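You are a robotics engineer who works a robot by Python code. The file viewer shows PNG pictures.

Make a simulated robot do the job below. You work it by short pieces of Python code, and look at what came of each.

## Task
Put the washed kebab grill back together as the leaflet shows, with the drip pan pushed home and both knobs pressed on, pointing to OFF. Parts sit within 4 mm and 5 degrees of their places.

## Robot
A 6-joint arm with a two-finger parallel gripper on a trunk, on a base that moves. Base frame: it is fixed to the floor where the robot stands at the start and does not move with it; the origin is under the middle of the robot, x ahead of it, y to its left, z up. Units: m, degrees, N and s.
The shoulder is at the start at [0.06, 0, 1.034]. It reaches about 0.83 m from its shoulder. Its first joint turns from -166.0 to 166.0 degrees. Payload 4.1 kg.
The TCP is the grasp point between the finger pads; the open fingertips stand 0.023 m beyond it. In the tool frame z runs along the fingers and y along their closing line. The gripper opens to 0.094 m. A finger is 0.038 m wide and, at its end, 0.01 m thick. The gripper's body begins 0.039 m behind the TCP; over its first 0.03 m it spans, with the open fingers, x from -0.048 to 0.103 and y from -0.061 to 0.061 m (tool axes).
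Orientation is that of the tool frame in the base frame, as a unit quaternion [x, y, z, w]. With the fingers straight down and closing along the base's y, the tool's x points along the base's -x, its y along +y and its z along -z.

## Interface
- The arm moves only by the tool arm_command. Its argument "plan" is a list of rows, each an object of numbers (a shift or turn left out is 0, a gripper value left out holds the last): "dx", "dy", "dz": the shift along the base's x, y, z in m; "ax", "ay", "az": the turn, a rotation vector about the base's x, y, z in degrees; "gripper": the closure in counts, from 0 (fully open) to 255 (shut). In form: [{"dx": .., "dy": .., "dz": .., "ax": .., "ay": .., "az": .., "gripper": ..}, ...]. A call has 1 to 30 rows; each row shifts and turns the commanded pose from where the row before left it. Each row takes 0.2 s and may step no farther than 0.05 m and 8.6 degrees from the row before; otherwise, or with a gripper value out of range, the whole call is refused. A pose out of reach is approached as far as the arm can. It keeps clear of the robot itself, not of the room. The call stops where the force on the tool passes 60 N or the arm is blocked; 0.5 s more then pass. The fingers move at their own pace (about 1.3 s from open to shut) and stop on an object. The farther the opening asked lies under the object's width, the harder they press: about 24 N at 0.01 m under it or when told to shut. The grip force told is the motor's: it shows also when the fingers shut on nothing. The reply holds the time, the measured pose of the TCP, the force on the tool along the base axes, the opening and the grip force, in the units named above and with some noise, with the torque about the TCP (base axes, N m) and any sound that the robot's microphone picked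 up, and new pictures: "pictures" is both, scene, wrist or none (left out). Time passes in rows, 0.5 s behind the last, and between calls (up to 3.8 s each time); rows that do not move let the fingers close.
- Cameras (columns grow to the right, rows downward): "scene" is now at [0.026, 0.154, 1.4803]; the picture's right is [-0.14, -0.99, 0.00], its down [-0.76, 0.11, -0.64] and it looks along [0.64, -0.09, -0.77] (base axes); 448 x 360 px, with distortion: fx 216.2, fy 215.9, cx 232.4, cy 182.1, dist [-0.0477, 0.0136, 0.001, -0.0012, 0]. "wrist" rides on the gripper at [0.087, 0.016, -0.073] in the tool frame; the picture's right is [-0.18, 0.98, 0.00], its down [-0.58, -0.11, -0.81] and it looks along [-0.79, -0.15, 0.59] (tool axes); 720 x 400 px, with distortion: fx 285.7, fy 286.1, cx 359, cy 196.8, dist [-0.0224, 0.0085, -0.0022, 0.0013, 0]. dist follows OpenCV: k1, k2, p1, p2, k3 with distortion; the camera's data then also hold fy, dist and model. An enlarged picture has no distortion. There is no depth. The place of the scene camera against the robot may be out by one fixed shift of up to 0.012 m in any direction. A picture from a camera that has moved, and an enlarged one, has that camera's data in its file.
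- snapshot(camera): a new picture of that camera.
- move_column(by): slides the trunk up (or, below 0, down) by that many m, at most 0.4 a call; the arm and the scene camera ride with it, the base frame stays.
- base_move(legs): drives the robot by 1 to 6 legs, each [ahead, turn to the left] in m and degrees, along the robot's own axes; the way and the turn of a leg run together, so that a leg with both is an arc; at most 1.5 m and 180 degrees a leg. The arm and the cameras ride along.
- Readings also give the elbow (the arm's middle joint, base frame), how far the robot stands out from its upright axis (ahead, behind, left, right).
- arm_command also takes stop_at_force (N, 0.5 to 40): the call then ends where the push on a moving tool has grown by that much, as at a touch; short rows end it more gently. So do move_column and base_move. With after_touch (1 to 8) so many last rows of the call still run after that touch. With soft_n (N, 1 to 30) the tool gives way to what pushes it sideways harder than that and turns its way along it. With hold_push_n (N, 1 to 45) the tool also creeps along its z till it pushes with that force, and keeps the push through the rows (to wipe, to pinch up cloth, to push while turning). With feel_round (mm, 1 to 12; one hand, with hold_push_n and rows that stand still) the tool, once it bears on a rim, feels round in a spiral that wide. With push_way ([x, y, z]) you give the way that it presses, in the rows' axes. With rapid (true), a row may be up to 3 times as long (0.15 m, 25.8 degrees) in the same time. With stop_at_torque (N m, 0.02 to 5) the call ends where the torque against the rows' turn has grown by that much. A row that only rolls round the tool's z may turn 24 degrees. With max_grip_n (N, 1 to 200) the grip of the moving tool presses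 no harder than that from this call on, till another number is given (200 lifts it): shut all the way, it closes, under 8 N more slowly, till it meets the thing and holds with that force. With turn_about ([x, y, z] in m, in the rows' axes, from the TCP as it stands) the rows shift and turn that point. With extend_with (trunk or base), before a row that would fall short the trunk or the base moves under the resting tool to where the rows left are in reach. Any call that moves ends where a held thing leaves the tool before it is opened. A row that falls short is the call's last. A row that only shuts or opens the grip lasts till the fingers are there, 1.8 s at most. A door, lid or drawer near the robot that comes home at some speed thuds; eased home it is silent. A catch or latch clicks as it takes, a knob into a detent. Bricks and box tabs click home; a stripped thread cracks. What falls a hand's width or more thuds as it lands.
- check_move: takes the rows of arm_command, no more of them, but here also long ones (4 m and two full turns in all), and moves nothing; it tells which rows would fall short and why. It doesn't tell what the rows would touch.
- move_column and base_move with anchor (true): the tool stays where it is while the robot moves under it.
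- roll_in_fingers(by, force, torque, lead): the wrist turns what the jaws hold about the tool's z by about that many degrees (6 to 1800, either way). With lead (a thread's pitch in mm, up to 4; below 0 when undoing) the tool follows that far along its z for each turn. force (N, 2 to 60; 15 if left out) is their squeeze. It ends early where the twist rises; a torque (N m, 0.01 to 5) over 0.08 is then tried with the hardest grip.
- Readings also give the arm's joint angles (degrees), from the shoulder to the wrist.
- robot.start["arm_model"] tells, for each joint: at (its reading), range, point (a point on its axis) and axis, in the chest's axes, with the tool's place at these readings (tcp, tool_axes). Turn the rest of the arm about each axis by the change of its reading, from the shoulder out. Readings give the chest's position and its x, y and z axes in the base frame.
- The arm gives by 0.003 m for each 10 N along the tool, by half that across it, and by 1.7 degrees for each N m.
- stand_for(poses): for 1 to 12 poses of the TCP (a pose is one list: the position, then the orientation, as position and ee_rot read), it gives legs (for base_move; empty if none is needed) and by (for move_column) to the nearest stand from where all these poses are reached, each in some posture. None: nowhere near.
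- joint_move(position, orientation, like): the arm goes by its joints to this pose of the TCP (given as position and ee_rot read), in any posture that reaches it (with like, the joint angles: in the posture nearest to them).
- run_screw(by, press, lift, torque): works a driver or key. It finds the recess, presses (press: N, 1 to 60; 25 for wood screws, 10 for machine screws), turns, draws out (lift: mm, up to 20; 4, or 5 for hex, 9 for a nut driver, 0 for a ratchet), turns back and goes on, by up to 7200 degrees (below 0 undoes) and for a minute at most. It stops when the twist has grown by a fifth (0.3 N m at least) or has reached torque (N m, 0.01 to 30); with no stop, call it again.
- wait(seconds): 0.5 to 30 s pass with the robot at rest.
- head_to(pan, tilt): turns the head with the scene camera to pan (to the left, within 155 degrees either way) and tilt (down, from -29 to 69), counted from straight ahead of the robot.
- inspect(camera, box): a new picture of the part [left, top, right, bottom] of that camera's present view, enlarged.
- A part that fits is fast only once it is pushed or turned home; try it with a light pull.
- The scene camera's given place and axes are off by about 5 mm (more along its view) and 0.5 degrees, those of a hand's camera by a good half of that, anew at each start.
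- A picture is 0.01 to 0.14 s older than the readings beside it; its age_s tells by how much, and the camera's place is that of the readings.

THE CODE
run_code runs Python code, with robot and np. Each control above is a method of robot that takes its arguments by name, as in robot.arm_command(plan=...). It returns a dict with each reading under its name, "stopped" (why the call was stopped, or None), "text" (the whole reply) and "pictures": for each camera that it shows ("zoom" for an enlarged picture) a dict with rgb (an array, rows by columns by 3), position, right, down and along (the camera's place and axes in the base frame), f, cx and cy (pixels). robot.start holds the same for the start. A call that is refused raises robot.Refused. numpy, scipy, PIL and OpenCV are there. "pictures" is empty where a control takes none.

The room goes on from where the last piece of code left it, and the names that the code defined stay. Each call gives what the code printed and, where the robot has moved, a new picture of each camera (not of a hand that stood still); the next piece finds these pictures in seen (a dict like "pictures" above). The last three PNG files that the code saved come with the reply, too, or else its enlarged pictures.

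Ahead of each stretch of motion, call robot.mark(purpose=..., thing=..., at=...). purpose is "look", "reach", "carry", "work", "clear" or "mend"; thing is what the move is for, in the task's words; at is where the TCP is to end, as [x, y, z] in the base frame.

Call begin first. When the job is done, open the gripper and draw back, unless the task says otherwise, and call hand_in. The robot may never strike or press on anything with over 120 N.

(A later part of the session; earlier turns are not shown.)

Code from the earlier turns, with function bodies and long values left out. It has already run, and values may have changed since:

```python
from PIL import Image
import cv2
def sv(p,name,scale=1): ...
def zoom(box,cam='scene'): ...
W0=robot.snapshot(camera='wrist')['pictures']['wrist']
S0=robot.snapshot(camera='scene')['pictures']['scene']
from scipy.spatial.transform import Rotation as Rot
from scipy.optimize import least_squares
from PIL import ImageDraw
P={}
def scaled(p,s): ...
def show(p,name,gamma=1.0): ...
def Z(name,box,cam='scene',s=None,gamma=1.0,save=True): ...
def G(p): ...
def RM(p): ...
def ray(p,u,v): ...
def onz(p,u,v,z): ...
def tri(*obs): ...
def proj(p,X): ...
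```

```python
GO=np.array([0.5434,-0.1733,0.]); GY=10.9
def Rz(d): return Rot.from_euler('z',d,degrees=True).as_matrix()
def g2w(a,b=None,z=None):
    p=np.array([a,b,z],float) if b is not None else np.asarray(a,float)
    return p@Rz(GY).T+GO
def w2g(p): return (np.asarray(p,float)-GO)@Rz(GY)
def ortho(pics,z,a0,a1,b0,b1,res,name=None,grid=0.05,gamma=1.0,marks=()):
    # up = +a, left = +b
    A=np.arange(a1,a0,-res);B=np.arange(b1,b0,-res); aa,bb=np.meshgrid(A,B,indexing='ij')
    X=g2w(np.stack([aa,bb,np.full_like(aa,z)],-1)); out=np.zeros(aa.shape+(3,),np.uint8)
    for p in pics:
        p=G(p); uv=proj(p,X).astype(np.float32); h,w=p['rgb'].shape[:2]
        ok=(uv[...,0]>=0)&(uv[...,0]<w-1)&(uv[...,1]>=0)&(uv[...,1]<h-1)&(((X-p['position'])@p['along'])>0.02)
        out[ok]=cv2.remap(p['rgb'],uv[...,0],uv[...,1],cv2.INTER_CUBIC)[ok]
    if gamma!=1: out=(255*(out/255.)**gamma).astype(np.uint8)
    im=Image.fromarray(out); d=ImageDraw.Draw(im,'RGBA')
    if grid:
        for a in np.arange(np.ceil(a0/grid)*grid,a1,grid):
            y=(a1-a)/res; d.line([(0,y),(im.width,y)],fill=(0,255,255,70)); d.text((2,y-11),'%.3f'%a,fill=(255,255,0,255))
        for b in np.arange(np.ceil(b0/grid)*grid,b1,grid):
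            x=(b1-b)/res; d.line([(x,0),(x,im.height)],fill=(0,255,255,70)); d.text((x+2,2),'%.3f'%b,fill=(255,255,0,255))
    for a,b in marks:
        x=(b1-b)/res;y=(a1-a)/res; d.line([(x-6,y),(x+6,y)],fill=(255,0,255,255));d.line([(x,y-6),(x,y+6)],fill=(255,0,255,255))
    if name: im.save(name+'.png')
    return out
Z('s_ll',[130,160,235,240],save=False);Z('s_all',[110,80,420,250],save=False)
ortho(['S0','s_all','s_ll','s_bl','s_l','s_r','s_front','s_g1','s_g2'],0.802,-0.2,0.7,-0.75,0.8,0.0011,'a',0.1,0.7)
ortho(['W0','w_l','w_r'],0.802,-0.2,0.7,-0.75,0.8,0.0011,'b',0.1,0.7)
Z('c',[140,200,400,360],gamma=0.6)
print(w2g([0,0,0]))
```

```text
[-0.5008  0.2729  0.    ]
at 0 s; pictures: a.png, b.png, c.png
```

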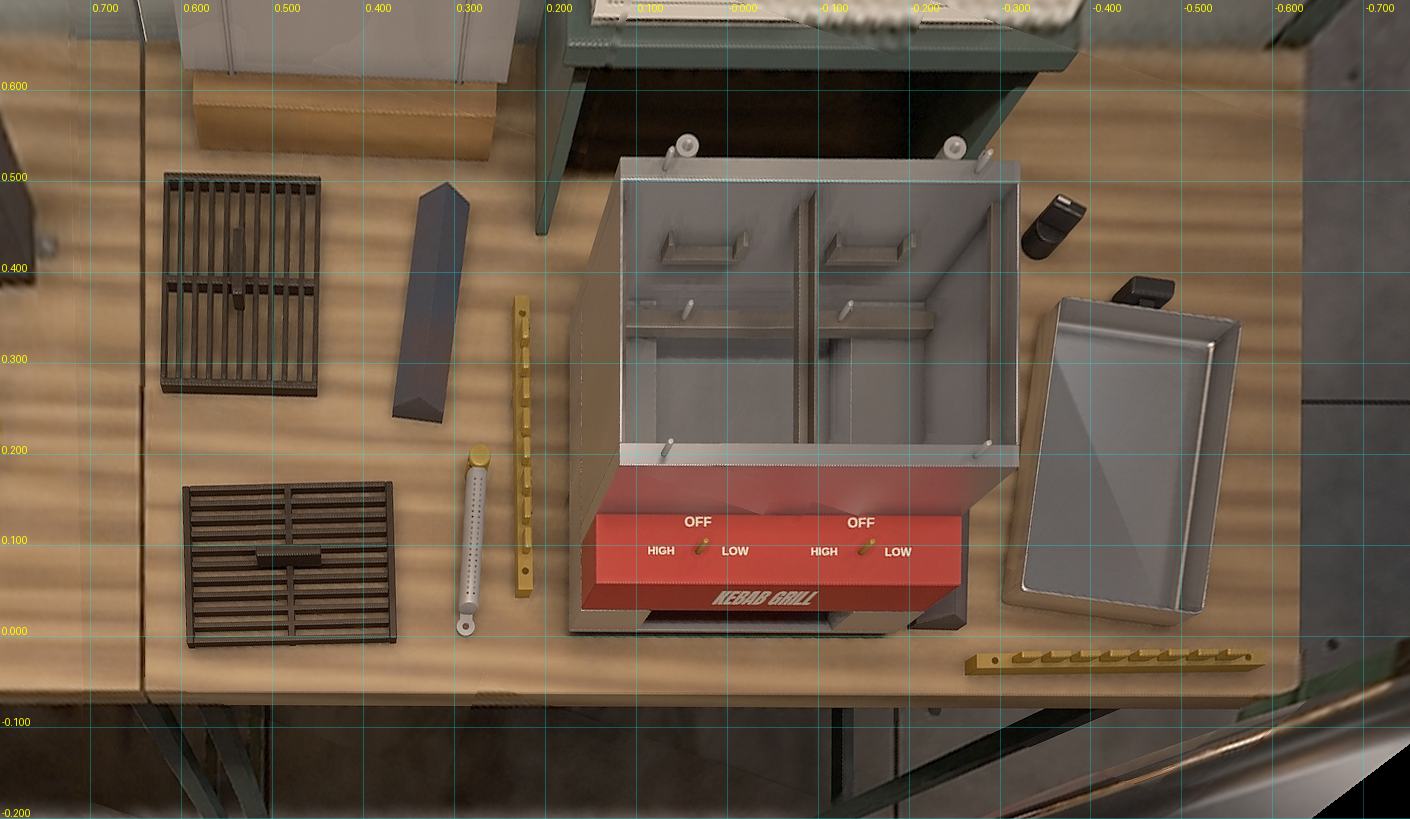

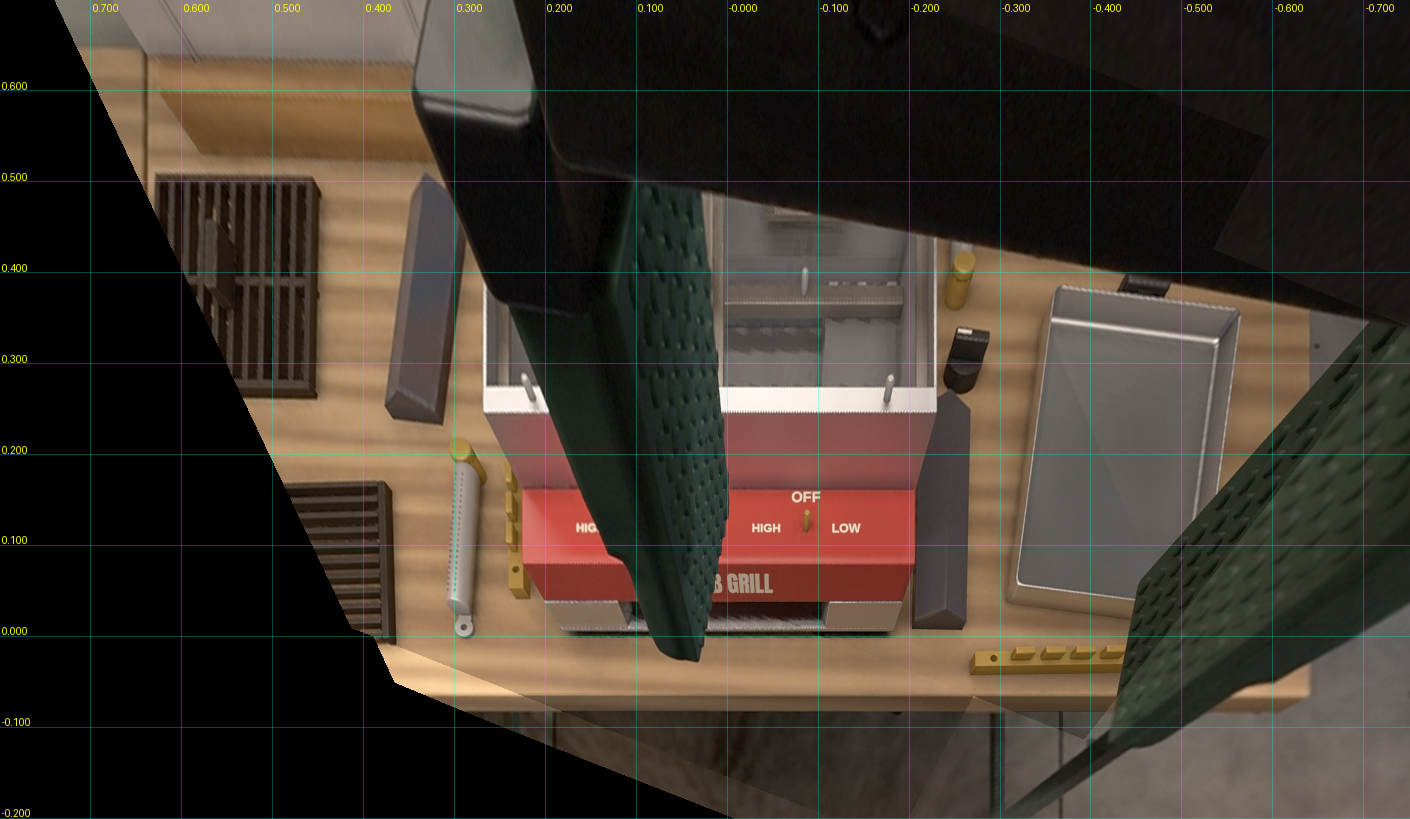

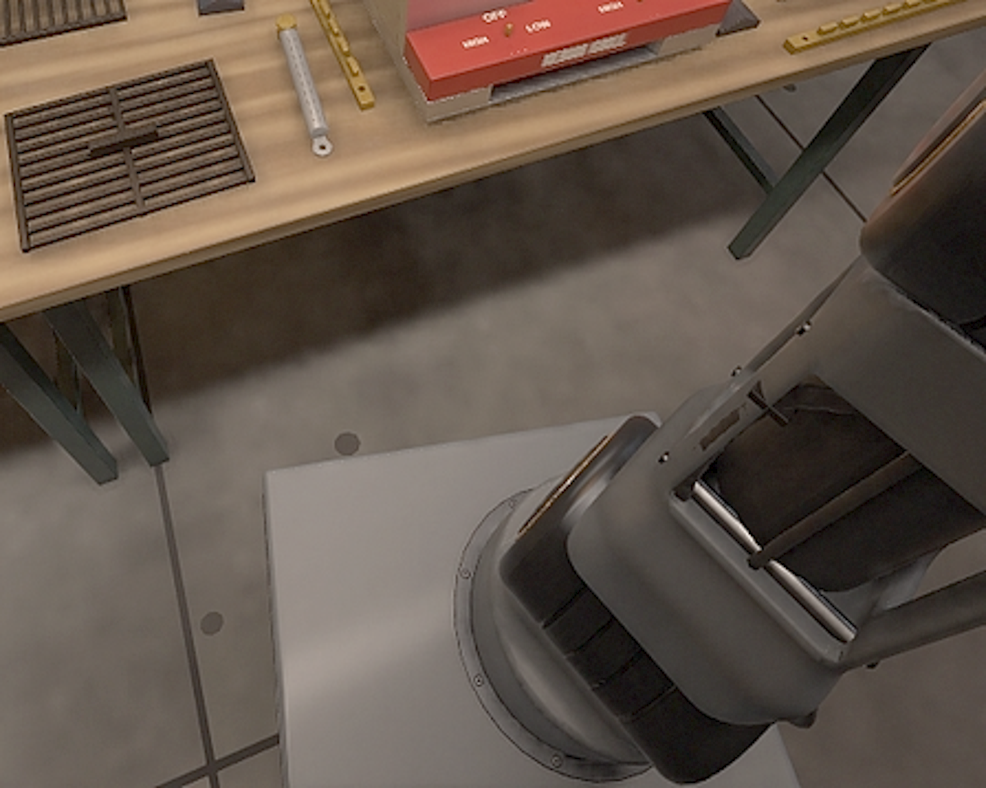

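```python
AM=robot.start['arm_model']
IDX=[0,1,3,4,5,6]
AT=np.array(AM['at']);PT=np.array(AM['point']);AX=np.array(AM['axis']);RG=np.array(AM['range'])
def fk(q6,pts=False):
    R=np.eye(3);t=np.zeros(3);ps=[]
    for q,i in zip(q6,IDX):
        ps.append(R@PT[i]+t)
        Ri=Rot.from_rotvec(AX[i]/np.linalg.norm(AX[i])*np.radians(q-AT[i])).as_matrix()
        t=t+R@(PT[i]-Ri@PT[i]);R=R@Ri
    p=R@np.array(AM['tcp'])+t;Rt=R@np.array(AM['tool_axes']).T
    return (p,Rt,ps) if pts else (p,Rt)
def ik(p,R,q0):
    def res(q):
        a,b=fk(q); return np.r_[a-p,0.2*Rot.from_matrix(b@R.T).as_rotvec()]
    lo,hi=RG[IDX,0],RG[IDX,1]
    s=least_squares(res,np.clip(q0,lo+.01,hi-.01),bounds=(lo,hi),x_scale=50)
    return s.x,np.linalg.norm(s.fun)
print(fk(AT[IDX]))
for z in (0.7,0.75,0.8,0.85): print(z,onz('c',267,470,z),onz('c',655,410,z), onz('c',455,600,z),onz('c',515,490,z),onz('c',555,765,z))
print('feet',w2g(onz('c',740,258,0)),w2g(onz('c',158,464,0)),w2g(onz('c',105,483,0)))
print('edge',w2g(onz('c',500,160,.8)))
def tool(yaw,tilt=0,roll=0):
    # tool x heading = grill yaw + yaw ; tilt>0 : fingers swing toward +x_tool side
    R=Rz(GY+yaw)@np.diag([1.,-1,-1])
    return R@Rot.from_euler('y',tilt,degrees=True).as_matrix()@Rot.from_euler('x',roll,degrees=True).as_matrix()
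def quat(R): return Rot.from_matrix(R).as_quat().tolist()
for nm,p in dict(pan=(0.355,-0.435,0.82),burnB=(0.45,-0.25,0.82),guard=(0.55,0.43,0.93),grB=(0.38,0.54,0.83)).items():
    print(nm,robot.stand_for(poses=[g2w(p).tolist()+quat(tool(180))]))
```

```text
(array([ 0.2574, -0.3153,  0.1626]), array([[-1.    ,  0.    , -0.0001],
       [ 0.    ,  1.    ,  0.    ],
       [ 0.0001,  0.    , -1.    ]]))
0.7 [0.2235 0.1994 0.7   ] [ 0.2233 -0.1712  0.7   ] [0.1018 0.0527 0.7   ] [ 0.1752 -0.0197  0.7   ] [-0.01    0.0026  0.7   ]
0.75 [0.2109 0.1964 0.75  ] [ 0.2107 -0.1504  0.75  ] [0.0969 0.0592 0.75  ] [ 0.1656 -0.0086  0.75  ] [-0.0077  0.0123  0.75  ]
0.8 [0.1982 0.1935 0.8   ] [ 0.1981 -0.1295  0.8   ] [0.0921 0.0656 0.8   ] [0.156  0.0025 0.8   ] [-0.0054  0.022   0.8   ]
0.85 [0.1856 0.1906 0.85  ] [ 0.1854 -0.1087  0.85  ] [0.0872 0.0721 0.85  ] [0.1465 0.0137 0.85  ] [-0.0031  0.0317  0.85  ]
feet [ 0.0079 -0.5926  0.    ] [0.0094 0.6091 0.    ] [0.0091 0.7004 0.    ]
edge [-0.0627  0.1189  0.8   ]
pan {'stopped': None, 'text': 'legs: [[0.0, -39.8], [0.5858, 0.0], [0.0, 39.8]]\nby: -0.2', 'legs': [[0.0, -39.8], [0.5858, 0.0], [0.0, 39.8]], 'by': -0.2, 'pictures': {}}
burnB {'stopped': None, 'text': 'legs: [[0.0, -29.7], [0.6047, 0.0], [0.0, 44.7]]\nby: -0.2', 'legs': [[0.0, -29.7], [0.6047, 0.0], [0.0, 44.7]], 'by': -0.2, 'pictures': {}}
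guard {'stopped': None, 'text': 'legs: [[0.0, 21.8], [0.4039, 0.0], [0.0, -21.8]]\nby: 0.1', 'legs': [[0.0, 21.8], [0.4039, 0.0], [0.0, -21.8]], 'by': 0.1, 'pictures': {}}
grB {'stopped': None, 'text': 'legs: [[0.0, 21.8], [0.4039, 0.0], [0.0, -21.8]]\nby: 0.1', 'legs': [[0.0, 21.8], [0.4039, 0.0], [0.0, -21.8]], 'by': 0.1, 'pictures': {}}
at 0 s; pictures: scene, wrist
```

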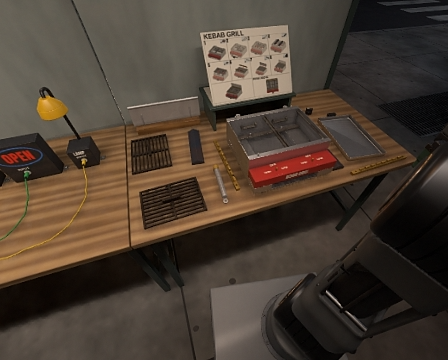

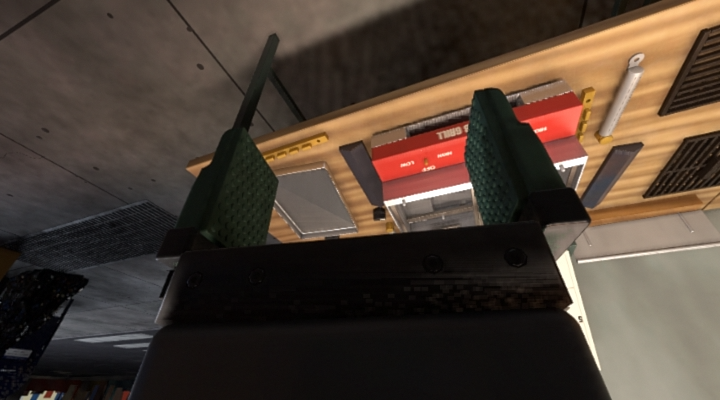

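```python
st=robot.start
def row(p0,R0,p1,R1,g=None):
    d=np.asarray(p1)-p0; rv=np.degrees(Rot.from_matrix(R1@R0.T).as_rotvec())
    r=dict(dx=float(d[0]),dy=float(d[1]),dz=float(d[2]),ax=float(rv[0]),ay=float(rv[1]),az=float(rv[2]))
    if g is not None: r['gripper']=float(g)
    return r
p0=np.array(st['position']);R0=Rot.from_quat(st['ee_rot']).as_matrix()
R1=Rot.from_euler('y',60,degrees=True).as_matrix()@R0
print(R1[:,2])
for z in (0.86,0.78,0.68):
    pl=[row(p0,R0,[0.40,0,z+0.1],R0),row(np.array([0.40,0,z+0.1]),R0,[0.32,0,z],R1)]+[dict(dx=-0.02)]*13
    print(z,robot.check_move(plan=pl)['text'][:900])
Z('a',[312,105,372,140],gamma=0.6); Z('b',[250,160,330,200],gamma=0.6); Z('c',[340,135,395,170],gamma=0.7)
```

```text
[-0.866  0.    -0.5  ]
0.86 would fall short: row 8, 9, 10, 11, 12, 13, 14, 15 (row 8: the arm would meet the robot's body; short by 0.014 m and 0.0 degrees; no clear posture reaches the last pose from here; it does with the base -0.1 m ahead and 0.0 to the left and the trunk moved by -0.15; with extend_with the robot looks for a place from which the rows are in reach)
0.78 would fall short: row 8, 9, 10, 11, 12, 13, 14, 15 (row 8: the arm would meet the robot's body; short by 0.014 m and 0.0 degrees; no clear posture reaches the last pose from here; it does with the base -0.1 m ahead and 0.0 to the left and the trunk moved by -0.3; with extend_with the robot looks for a place from which the rows are in reach)
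0.68 would fall short: row 10, 11, 12, 13, 14, 15 (row 10: the arm would meet the robot's body; short by 0.018 m and 0.0 degrees; the last pose is in reach with the trunk moved by 0.05 m; with extend_with the robot looks for a place from which the rows are in reach)
at 0 s; pictures: scene, wrist, a.png, b.png, c.png
```

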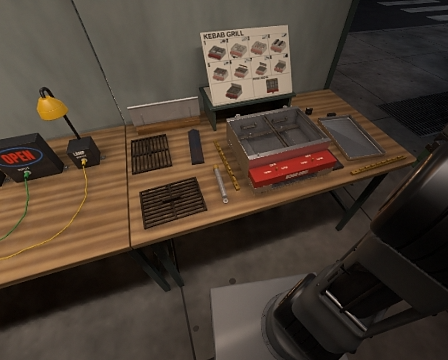

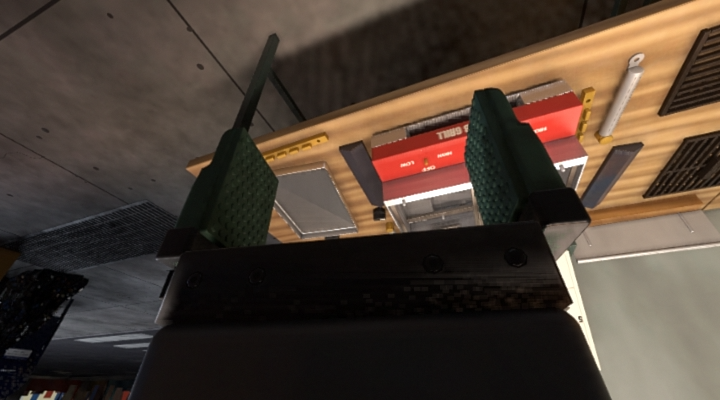

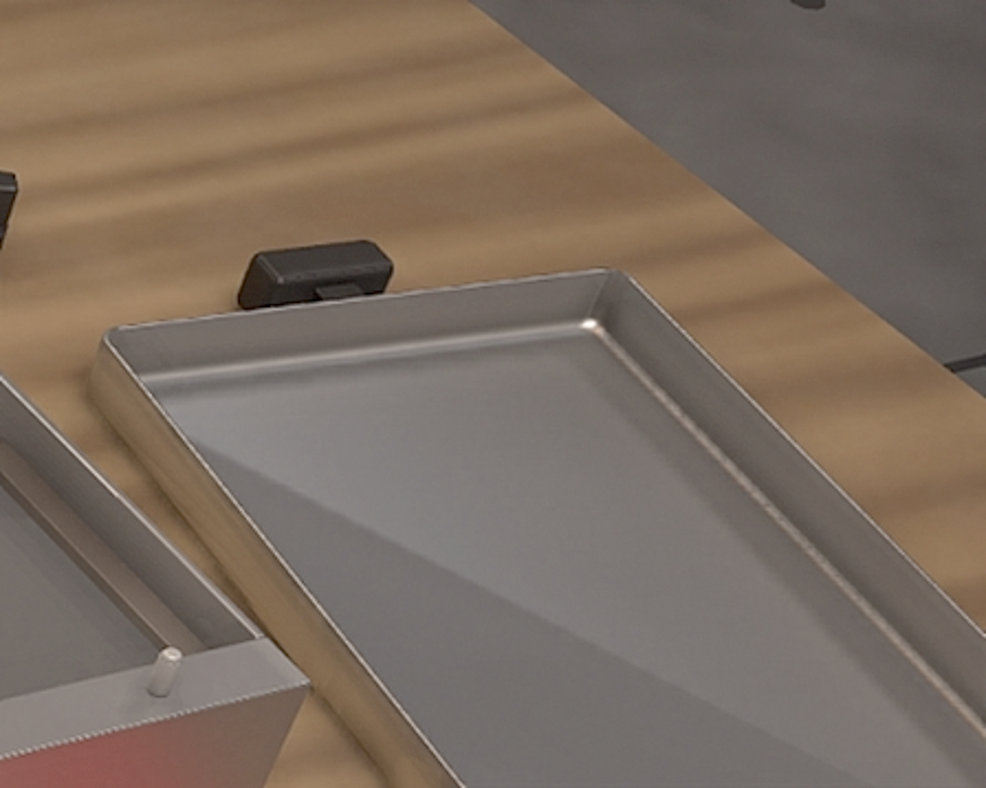

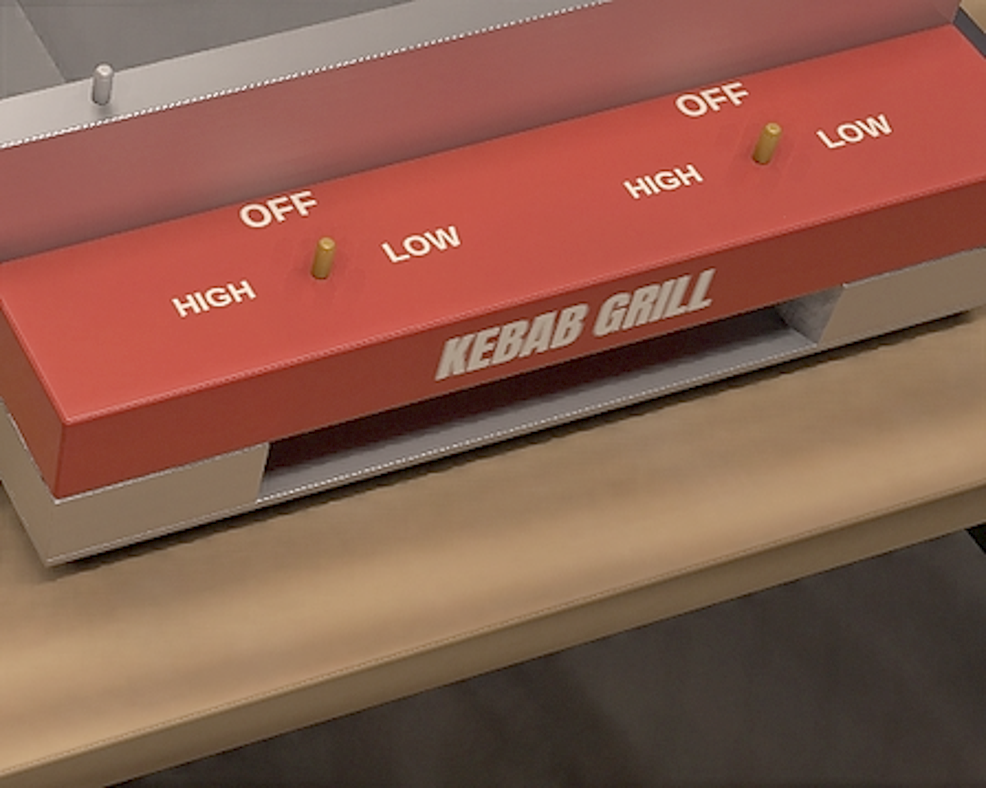

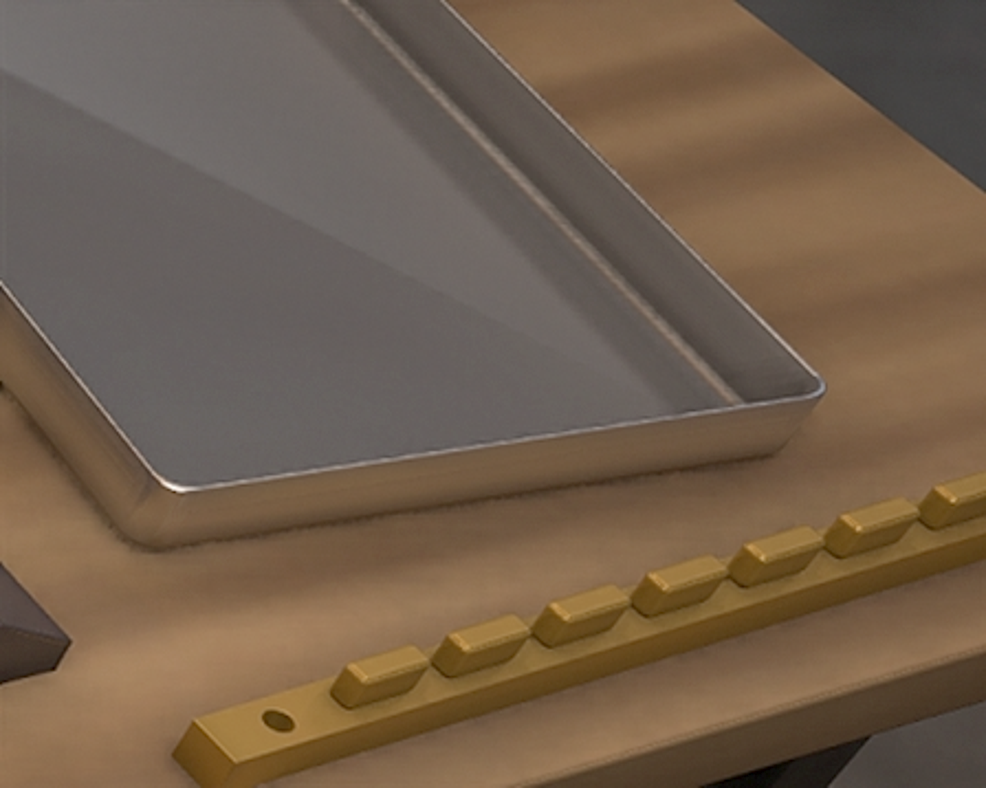

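```python
import re
def probe(start,R,step,n=20,via=None):
    pl=[];p=p0;Rr=R0
    for v,Rv in (via or []):
        pl.append(row(p,Rr,v,Rv));p=np.array(v,float);Rr=Rv
    pl.append(row(p,Rr,start,R));k=len(pl)
    pl+=[dict(dx=step[0],dy=step[1],dz=step[2])]*n
    t=robot.check_move(plan=pl)['text']
    m=re.search(r'\(row (\d+): ([^;]*); short by ([\d.]+)',t)
    if not m: return t[:200]
    i=int(m.group(1))-k; s=np.array(step)
    return i,m.group(2),np.array(start)+i*s-float(m.group(3))*s/np.linalg.norm(s)
def Ry(d): return Rot.from_euler('y',d,degrees=True).as_matrix()
for z in (0.76,0.74,0.72,0.70,0.68,0.66,0.62,0.58):
    print(z,probe([0.26,0,z],Ry(85)@R0,(-0.02,0,0),16,[([0.40,0,z+0.1],R0)]))
for z in (0.82,0.7):
    R=Rz(-90)@Ry(60)@R0
    print('right',z,probe([0.06,-0.28,z],R,(0,0.02,0),16,[([0.06,-0.40,z+0.1],Rz(-90)@R0)]))
for z in (0.82,):
    R=Rz(60)@Ry(60)@R0
    print('left',z,probe([0.14,0.36,z],R,(0,-0.02,0),16,[([0.45,0,1.0],R0),([0.3,0.36,z+0.1],Rz(60)@R0)]))
```

```text
0.76 (6, "the arm would meet the robot's body", array([0.158, 0.   , 0.76 ]))
0.74 (7, "the arm would meet the robot's body", array([0.131, 0.   , 0.74 ]))
0.72 (7, "the arm would meet the robot's body", array([0.13, 0.  , 0.72]))
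0.7 (7, "the arm would meet the robot's body", array([0.13, 0.  , 0.7 ]))
0.68 (7, "the arm would meet the robot's body", array([0.129, 0.   , 0.68 ]))
0.66 (8, "the arm would meet the robot's body", array([0.105, 0.   , 0.66 ]))
0.62 every row is in reach
0.58 every row is in reach
right 0.82 (8, "the arm would meet the robot's body", array([ 0.06 , -0.139,  0.82 ]))
right 0.7 (9, "the arm would meet the robot's body", array([ 0.06 , -0.104,  0.7  ]))
left 0.82 (6, "the arm would meet the robot's body", array([0.14 , 0.254, 0.82 ]))
at 0 s; pictures: scene, wrist
```

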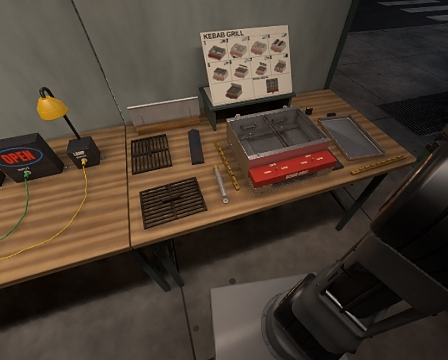

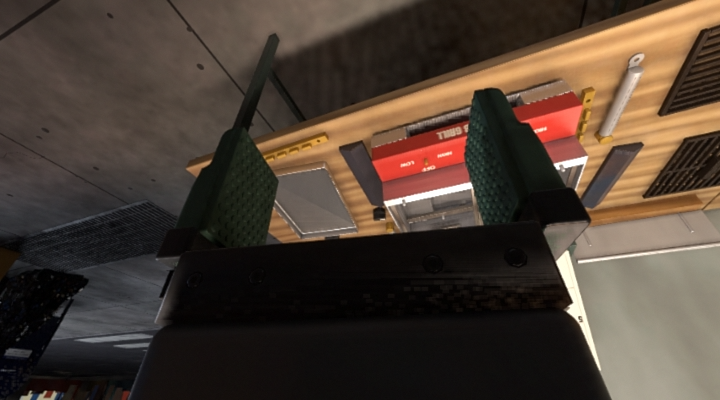

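```python
def mosaic(tag,box,cam='scene',k=6):
    W,H=(448,360) if cam=='scene' else (720,400)
    tw,th=W/k,H/k; l,t,r,b=box
    l=max(l,0);t=max(t,0);r=min(r,W);b=min(b,H)
    nx=max(1,int(np.ceil((r-l-tw)/(tw*0.85)))+1); ny=max(1,int(np.ceil((b-t-th)/(th*0.85)))+1)
    xs=np.linspace(l,max(l,r-tw),nx); ys=np.linspace(t,max(t,b-th),ny)
    zs=[zoom([float(min(x,W-tw)),float(min(y,H-th)),float(min(x,W-tw)+tw),float(min(y,H-th)+th)],cam) for y in ys for x in xs]
    f=float(np.mean([z['f'] for z in zs]))
    x0=min(-z['cx']/z['f'] for z in zs);x1=max((z['rgb'].shape[1]-z['cx'])/z['f'] for z in zs)
    y0=min(-z['cy']/z['f'] for z in zs);y1=max((z['rgb'].shape[0]-z['cy'])/z['f'] for z in zs)
    w,h=int((x1-x0)*f),int((y1-y0)*f); acc=np.zeros((h,w,3),np.float32);ws=np.zeros((h,w),np.float32)
    for z in zs:
        s=f/z['f']; M=np.array([[s,0,-z['cx']*s-x0*f],[0,s,-z['cy']*s-y0*f]])
        hh,ww=z['rgb'].shape[:2]; wt=np.outer(np.minimum(np.arange(hh),np.arange(hh)[::-1]),np.minimum(np.arange(ww),np.arange(ww)[::-1])).astype(np.float32)**2
        a=cv2.warpAffine(z['rgb'],M,(w,h),flags=cv2.INTER_CUBIC,borderMode=cv2.BORDER_REPLICATE).astype(np.float32); m=cv2.warpAffine(wt,M,(w,h))
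        acc+=a*m[...,None];ws+=m
    q=dict(rgb=np.clip(acc/np.maximum(ws,1e-6)[...,None],0,255).astype(np.uint8),f=f,cx=-x0*f,cy=-y0*f,cam=cam)
    for key in ('position','right','down','along'): q[key]=np.mean([z[key] for z in zs],0)
    P[tag]=q; return q
def crop(p,c,half,name=None,out=900,gamma=1.0,pts=None,lines=None,ticks=True):
    p=G(p); c=np.asarray(c,float)
    if len(c)==3: c=proj(p,c)
    hx,hy=(half,half*0.8) if np.isscalar(half) else half
    s=out/(2*hx); M=np.array([[s,0,-(c[0]-hx)*s],[0,s,-(c[1]-hy)*s]])
    q=dict(p); q['rgb']=cv2.warpAffine(p['rgb'],M,(int(out),int(2*hy*s)),flags=cv2.INTER_CUBIC if s>=1 else cv2.INTER_AREA)
    q['f']=p['f']*s;q['fy']=p.get('fy',p['f'])*s;q['cx']=p['cx']*s+M[0,2];q['cy']=p['cy']*s+M[1,2]
    if name: P[name]=q; draw(q,name,gamma,pts,lines)
    return q
def draw(q,name,gamma=1.0,pts=None,lines=None):
    q=G(q);a=q['rgb']
    if gamma!=1: a=(255*(a/255.)**gamma).astype(np.uint8)
    im=Image.fromarray(a); d=ImageDraw.Draw(im)
    for X in (pts if pts is not None else []):
        u,v=proj(q,X); d.line([(u-7,v),(u+7,v)],fill=(0,255,0));d.line([(u,v-7),(u,v+7)],fill=(0,255,0))
    for L in (lines if lines is not None else []):
        d.line([tuple(x) for x in proj(q,np.array(L))],fill=(0,255,255))
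    im.save(name+'.png')
def ona(p,u,v,a):
    o,d=ray(p,u,v); o=w2g(o); d=d@Rz(GY); return o+d*(a-o[0])/d[0]
def onb(p,u,v,b):
    o,d=ray(p,u,v); o=w2g(o); d=d@Rz(GY); return o+d*(b-o[1])/d[1]
def gz(p,u,v,z): return w2g(onz(p,u,v,z))
print('slot',[ona('b',u,v,0) for u,v in ((269,443),(257,501),(846,285),(819,346),(56,501),(48,562))])
print('pan',[gz('a',u,v,.822) for u,v in ((104,330),(620,267))],[gz('c',u,v,.822) for u,v in ((170,492),(830,390))])
print('handle',[gz('a',u,v,.822) for u,v in ((254,254),(374,240),(270,281),(394,265))])
m=mosaic('m0',[120,85,410,240]); print(m['rgb'].shape,m['f'])
m=mosaic('mw0',[255,20,720,250],'wrist',4); print(m['rgb'].shape,m['f'])
show(P['m0'],'a',0.7)
```

```text
slot [array([0.    , 0.104 , 0.8429]), array([0.    , 0.1037, 0.8134]), array([ 0.    , -0.1073,  0.8412]), array([ 0.    , -0.1076,  0.8107]), array([0.    , 0.1766, 0.8437]), array([0.    , 0.1767, 0.8124])]
pan [array([ 0.3489, -0.3455,  0.822 ]), array([ 0.3231, -0.5361,  0.822 ])] [array([ 0.0371, -0.3018,  0.822 ]), array([ 0.012, -0.494,  0.822])]
handle [array([ 0.3714, -0.4211,  0.822 ]), array([ 0.3651, -0.466 ,  0.822 ]), array([ 0.3555, -0.4164,  0.822 ]), array([ 0.3497, -0.4629,  0.822 ])]
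(940, 1740, 3) 1256.646666666667
(919, 1859, 3) 1129.4
at 0 s; pictures: a.png
```

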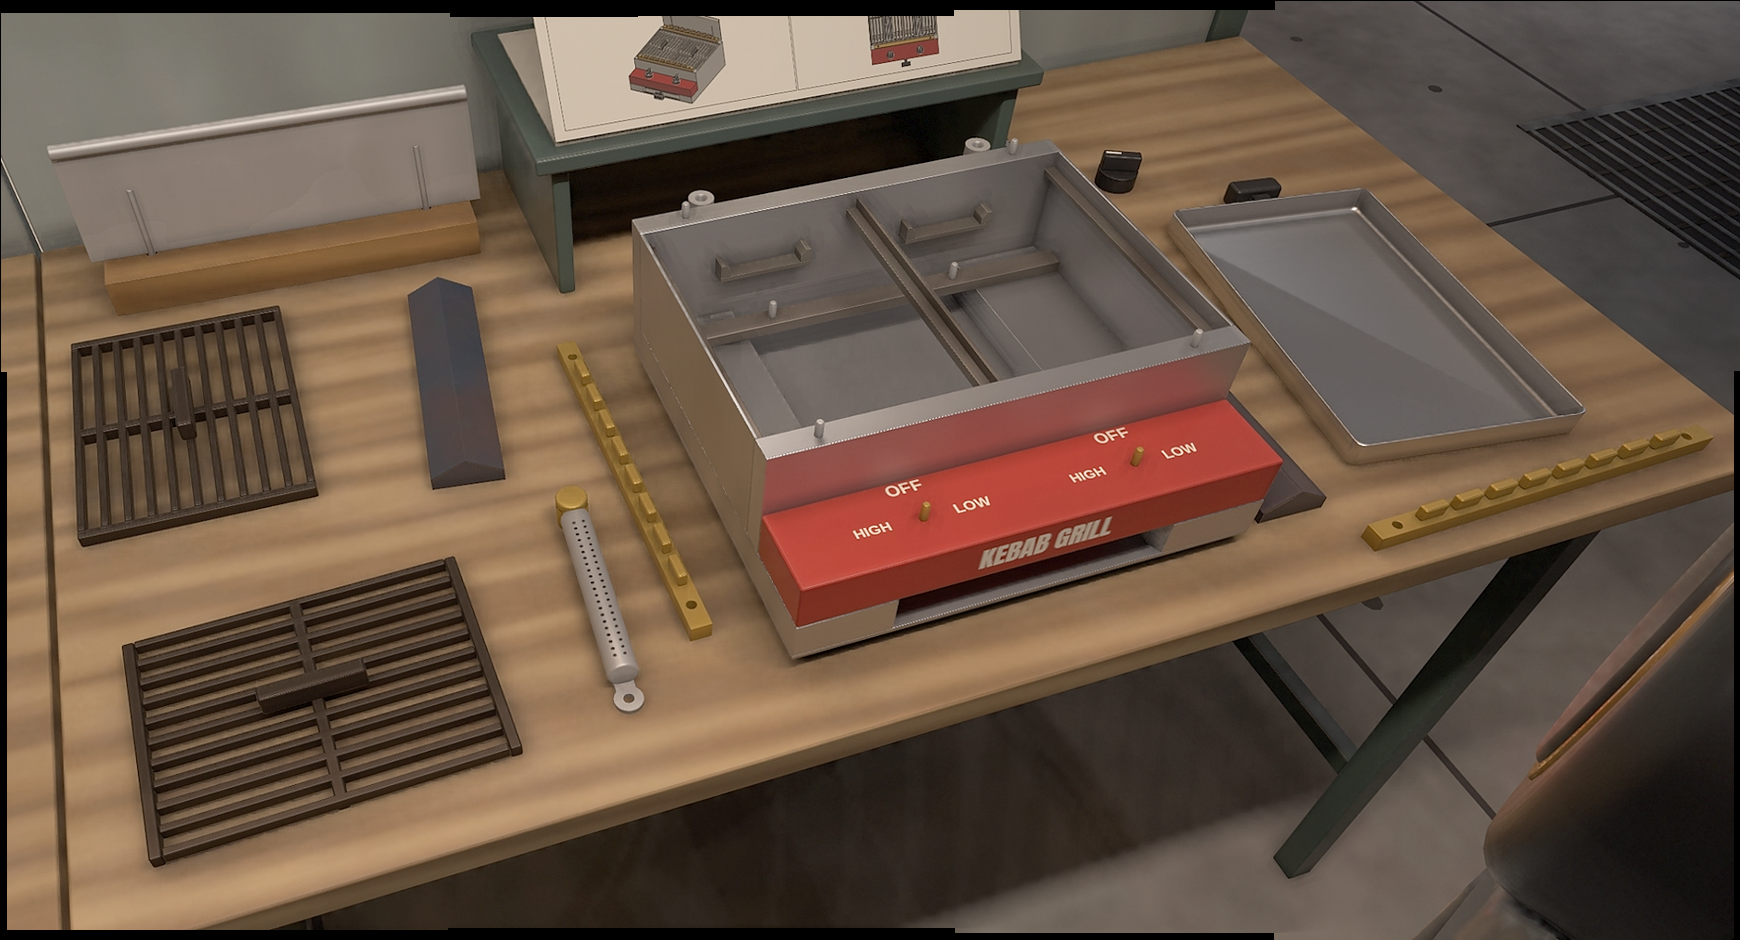

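```python
def brief(r):
    global st
    st=r
    R=Rot.from_quat(r['ee_rot']).as_matrix(); Rg=Rz(-GY)@R
    x,y,h=r['robot x, y, heading']
    print('t',r['clock'],'stop',r['stopped'],'| tcp_g',w2g(r['position']),'yaw %.1f'%np.degrees(np.arctan2(Rg[1,0],Rg[0,0])),'z_t',Rg[:,2],'| F',r['contact_force'],'T',r['wrist_torque'],'open',r['opening'],'grip',r['grip_force'])
    print('   base_g',w2g([x,y,0])[:2],'h %.1f'%(h-GY),'chest z',r['chest position'][2],'q',r['joint angles'])
    known=('clock','position','ee_rot','contact_force','wrist_torque','opening','grip_force','joint angles','elbow','trunk travel','robot x','stands out','chest ','head pan')
    for l in r['text'].split('\n'):
        if not l.startswith(known): print('   >>',l)
    return r
robot.mark(purpose='reach',thing='drip pan',at=g2w(0.345,-0.44,0.83).tolist())
brief(robot.move_column(by=0.11))
r1,r2=0.08,0.17
d=0.393-r1*0.982-r2
brief(robot.base_move(legs=[[r1*np.radians(79.1),-79.1],[d,0],[r2*np.pi/2,90]]))
print(st['stands out'])
```

```text
t 1.9 stop None | tcp_g [-0.3078 -0.0848  1.3052] yaw 169.1 z_t [ 0.  0. -1.] | F [0.1, 0.7, 0.1] T [-0.05, 0.0, 0.03] open 0.0938 grip 0.1
   base_g [-0.4999  0.2735] h -10.9 chest z 1.1446 q [58.0, -0.4, 0.0, 92.1, 0.0, 88.3, -58.0]
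t 10.5 stop None | tcp_g [-0.0052 -0.4343  1.307 ] yaw -179.5 z_t [ 0.  0. -1.] | F [-0.4, 0.5, -0.6] T [-0.03, -0.04, -0.02] open 0.0938 grip 0.0
   base_g [-0.2618 -0.1214] h 0.8 chest z 1.1434 q [57.9, -0.4, 0.0, 92.0, 0.0, 88.4, -57.9]
   >> cut short: leg 3
[0.309, 0.263, 0.276, 0.376]
at 11 s; pictures: scene, wrist
```

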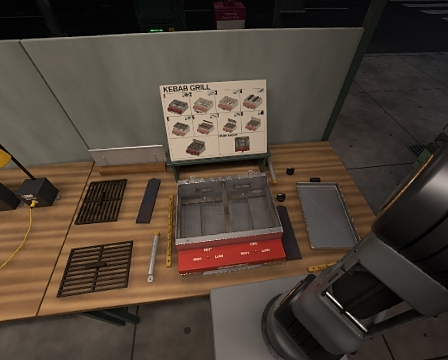

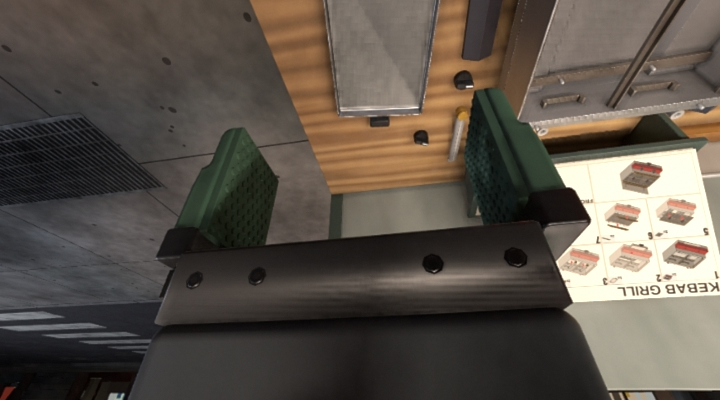

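```python
print(st['text'])
m=mosaic('m1',[50,140,370,305]); show(m,'a',0.7); print(m['rgb'].shape,m['position'])
m=mosaic('mw1',[320,0,720,175],'wrist',4); show(m,'b',0.7); print(m['rgb'].shape,m['position'])
```

```text
clock: 10.5
position: [0.6204, -0.6008, 1.307]
ee_rot: [-0.099, 0.995, 0.0, 0.0]
contact_force: [-0.4, 0.5, -0.6]
wrist_torque: [-0.03, -0.04, -0.02]
opening: 0.0938
grip_force: 0.0
joint angles: [57.9, -0.4, 0.0, 92.0, 0.0, 88.4, -57.9]
elbow: [0.3878, -0.356, 1.458]
trunk travel left (down, up): [-0.574, 0.016]
robot x, y, heading: [0.3093, -0.342, 11.7]
stands out: [0.309, 0.263, 0.276, 0.376]
chest position: [0.3053, -0.3433, 1.1434]
chest axes: [[0.9801, 0.1987, 0.0002], [-0.1987, 0.9801, 0.0], [-0.0002, -0.0001, 1.0]]
head pan, tilt: [-8.2, 50.1]
cut short: leg 3
(992, 1916, 3) [ 0.3002 -0.1875  1.5904]
(698, 1597, 3) [ 0.5322 -0.6018  1.3788]
at 11 s; pictures: a.png, b.png
```

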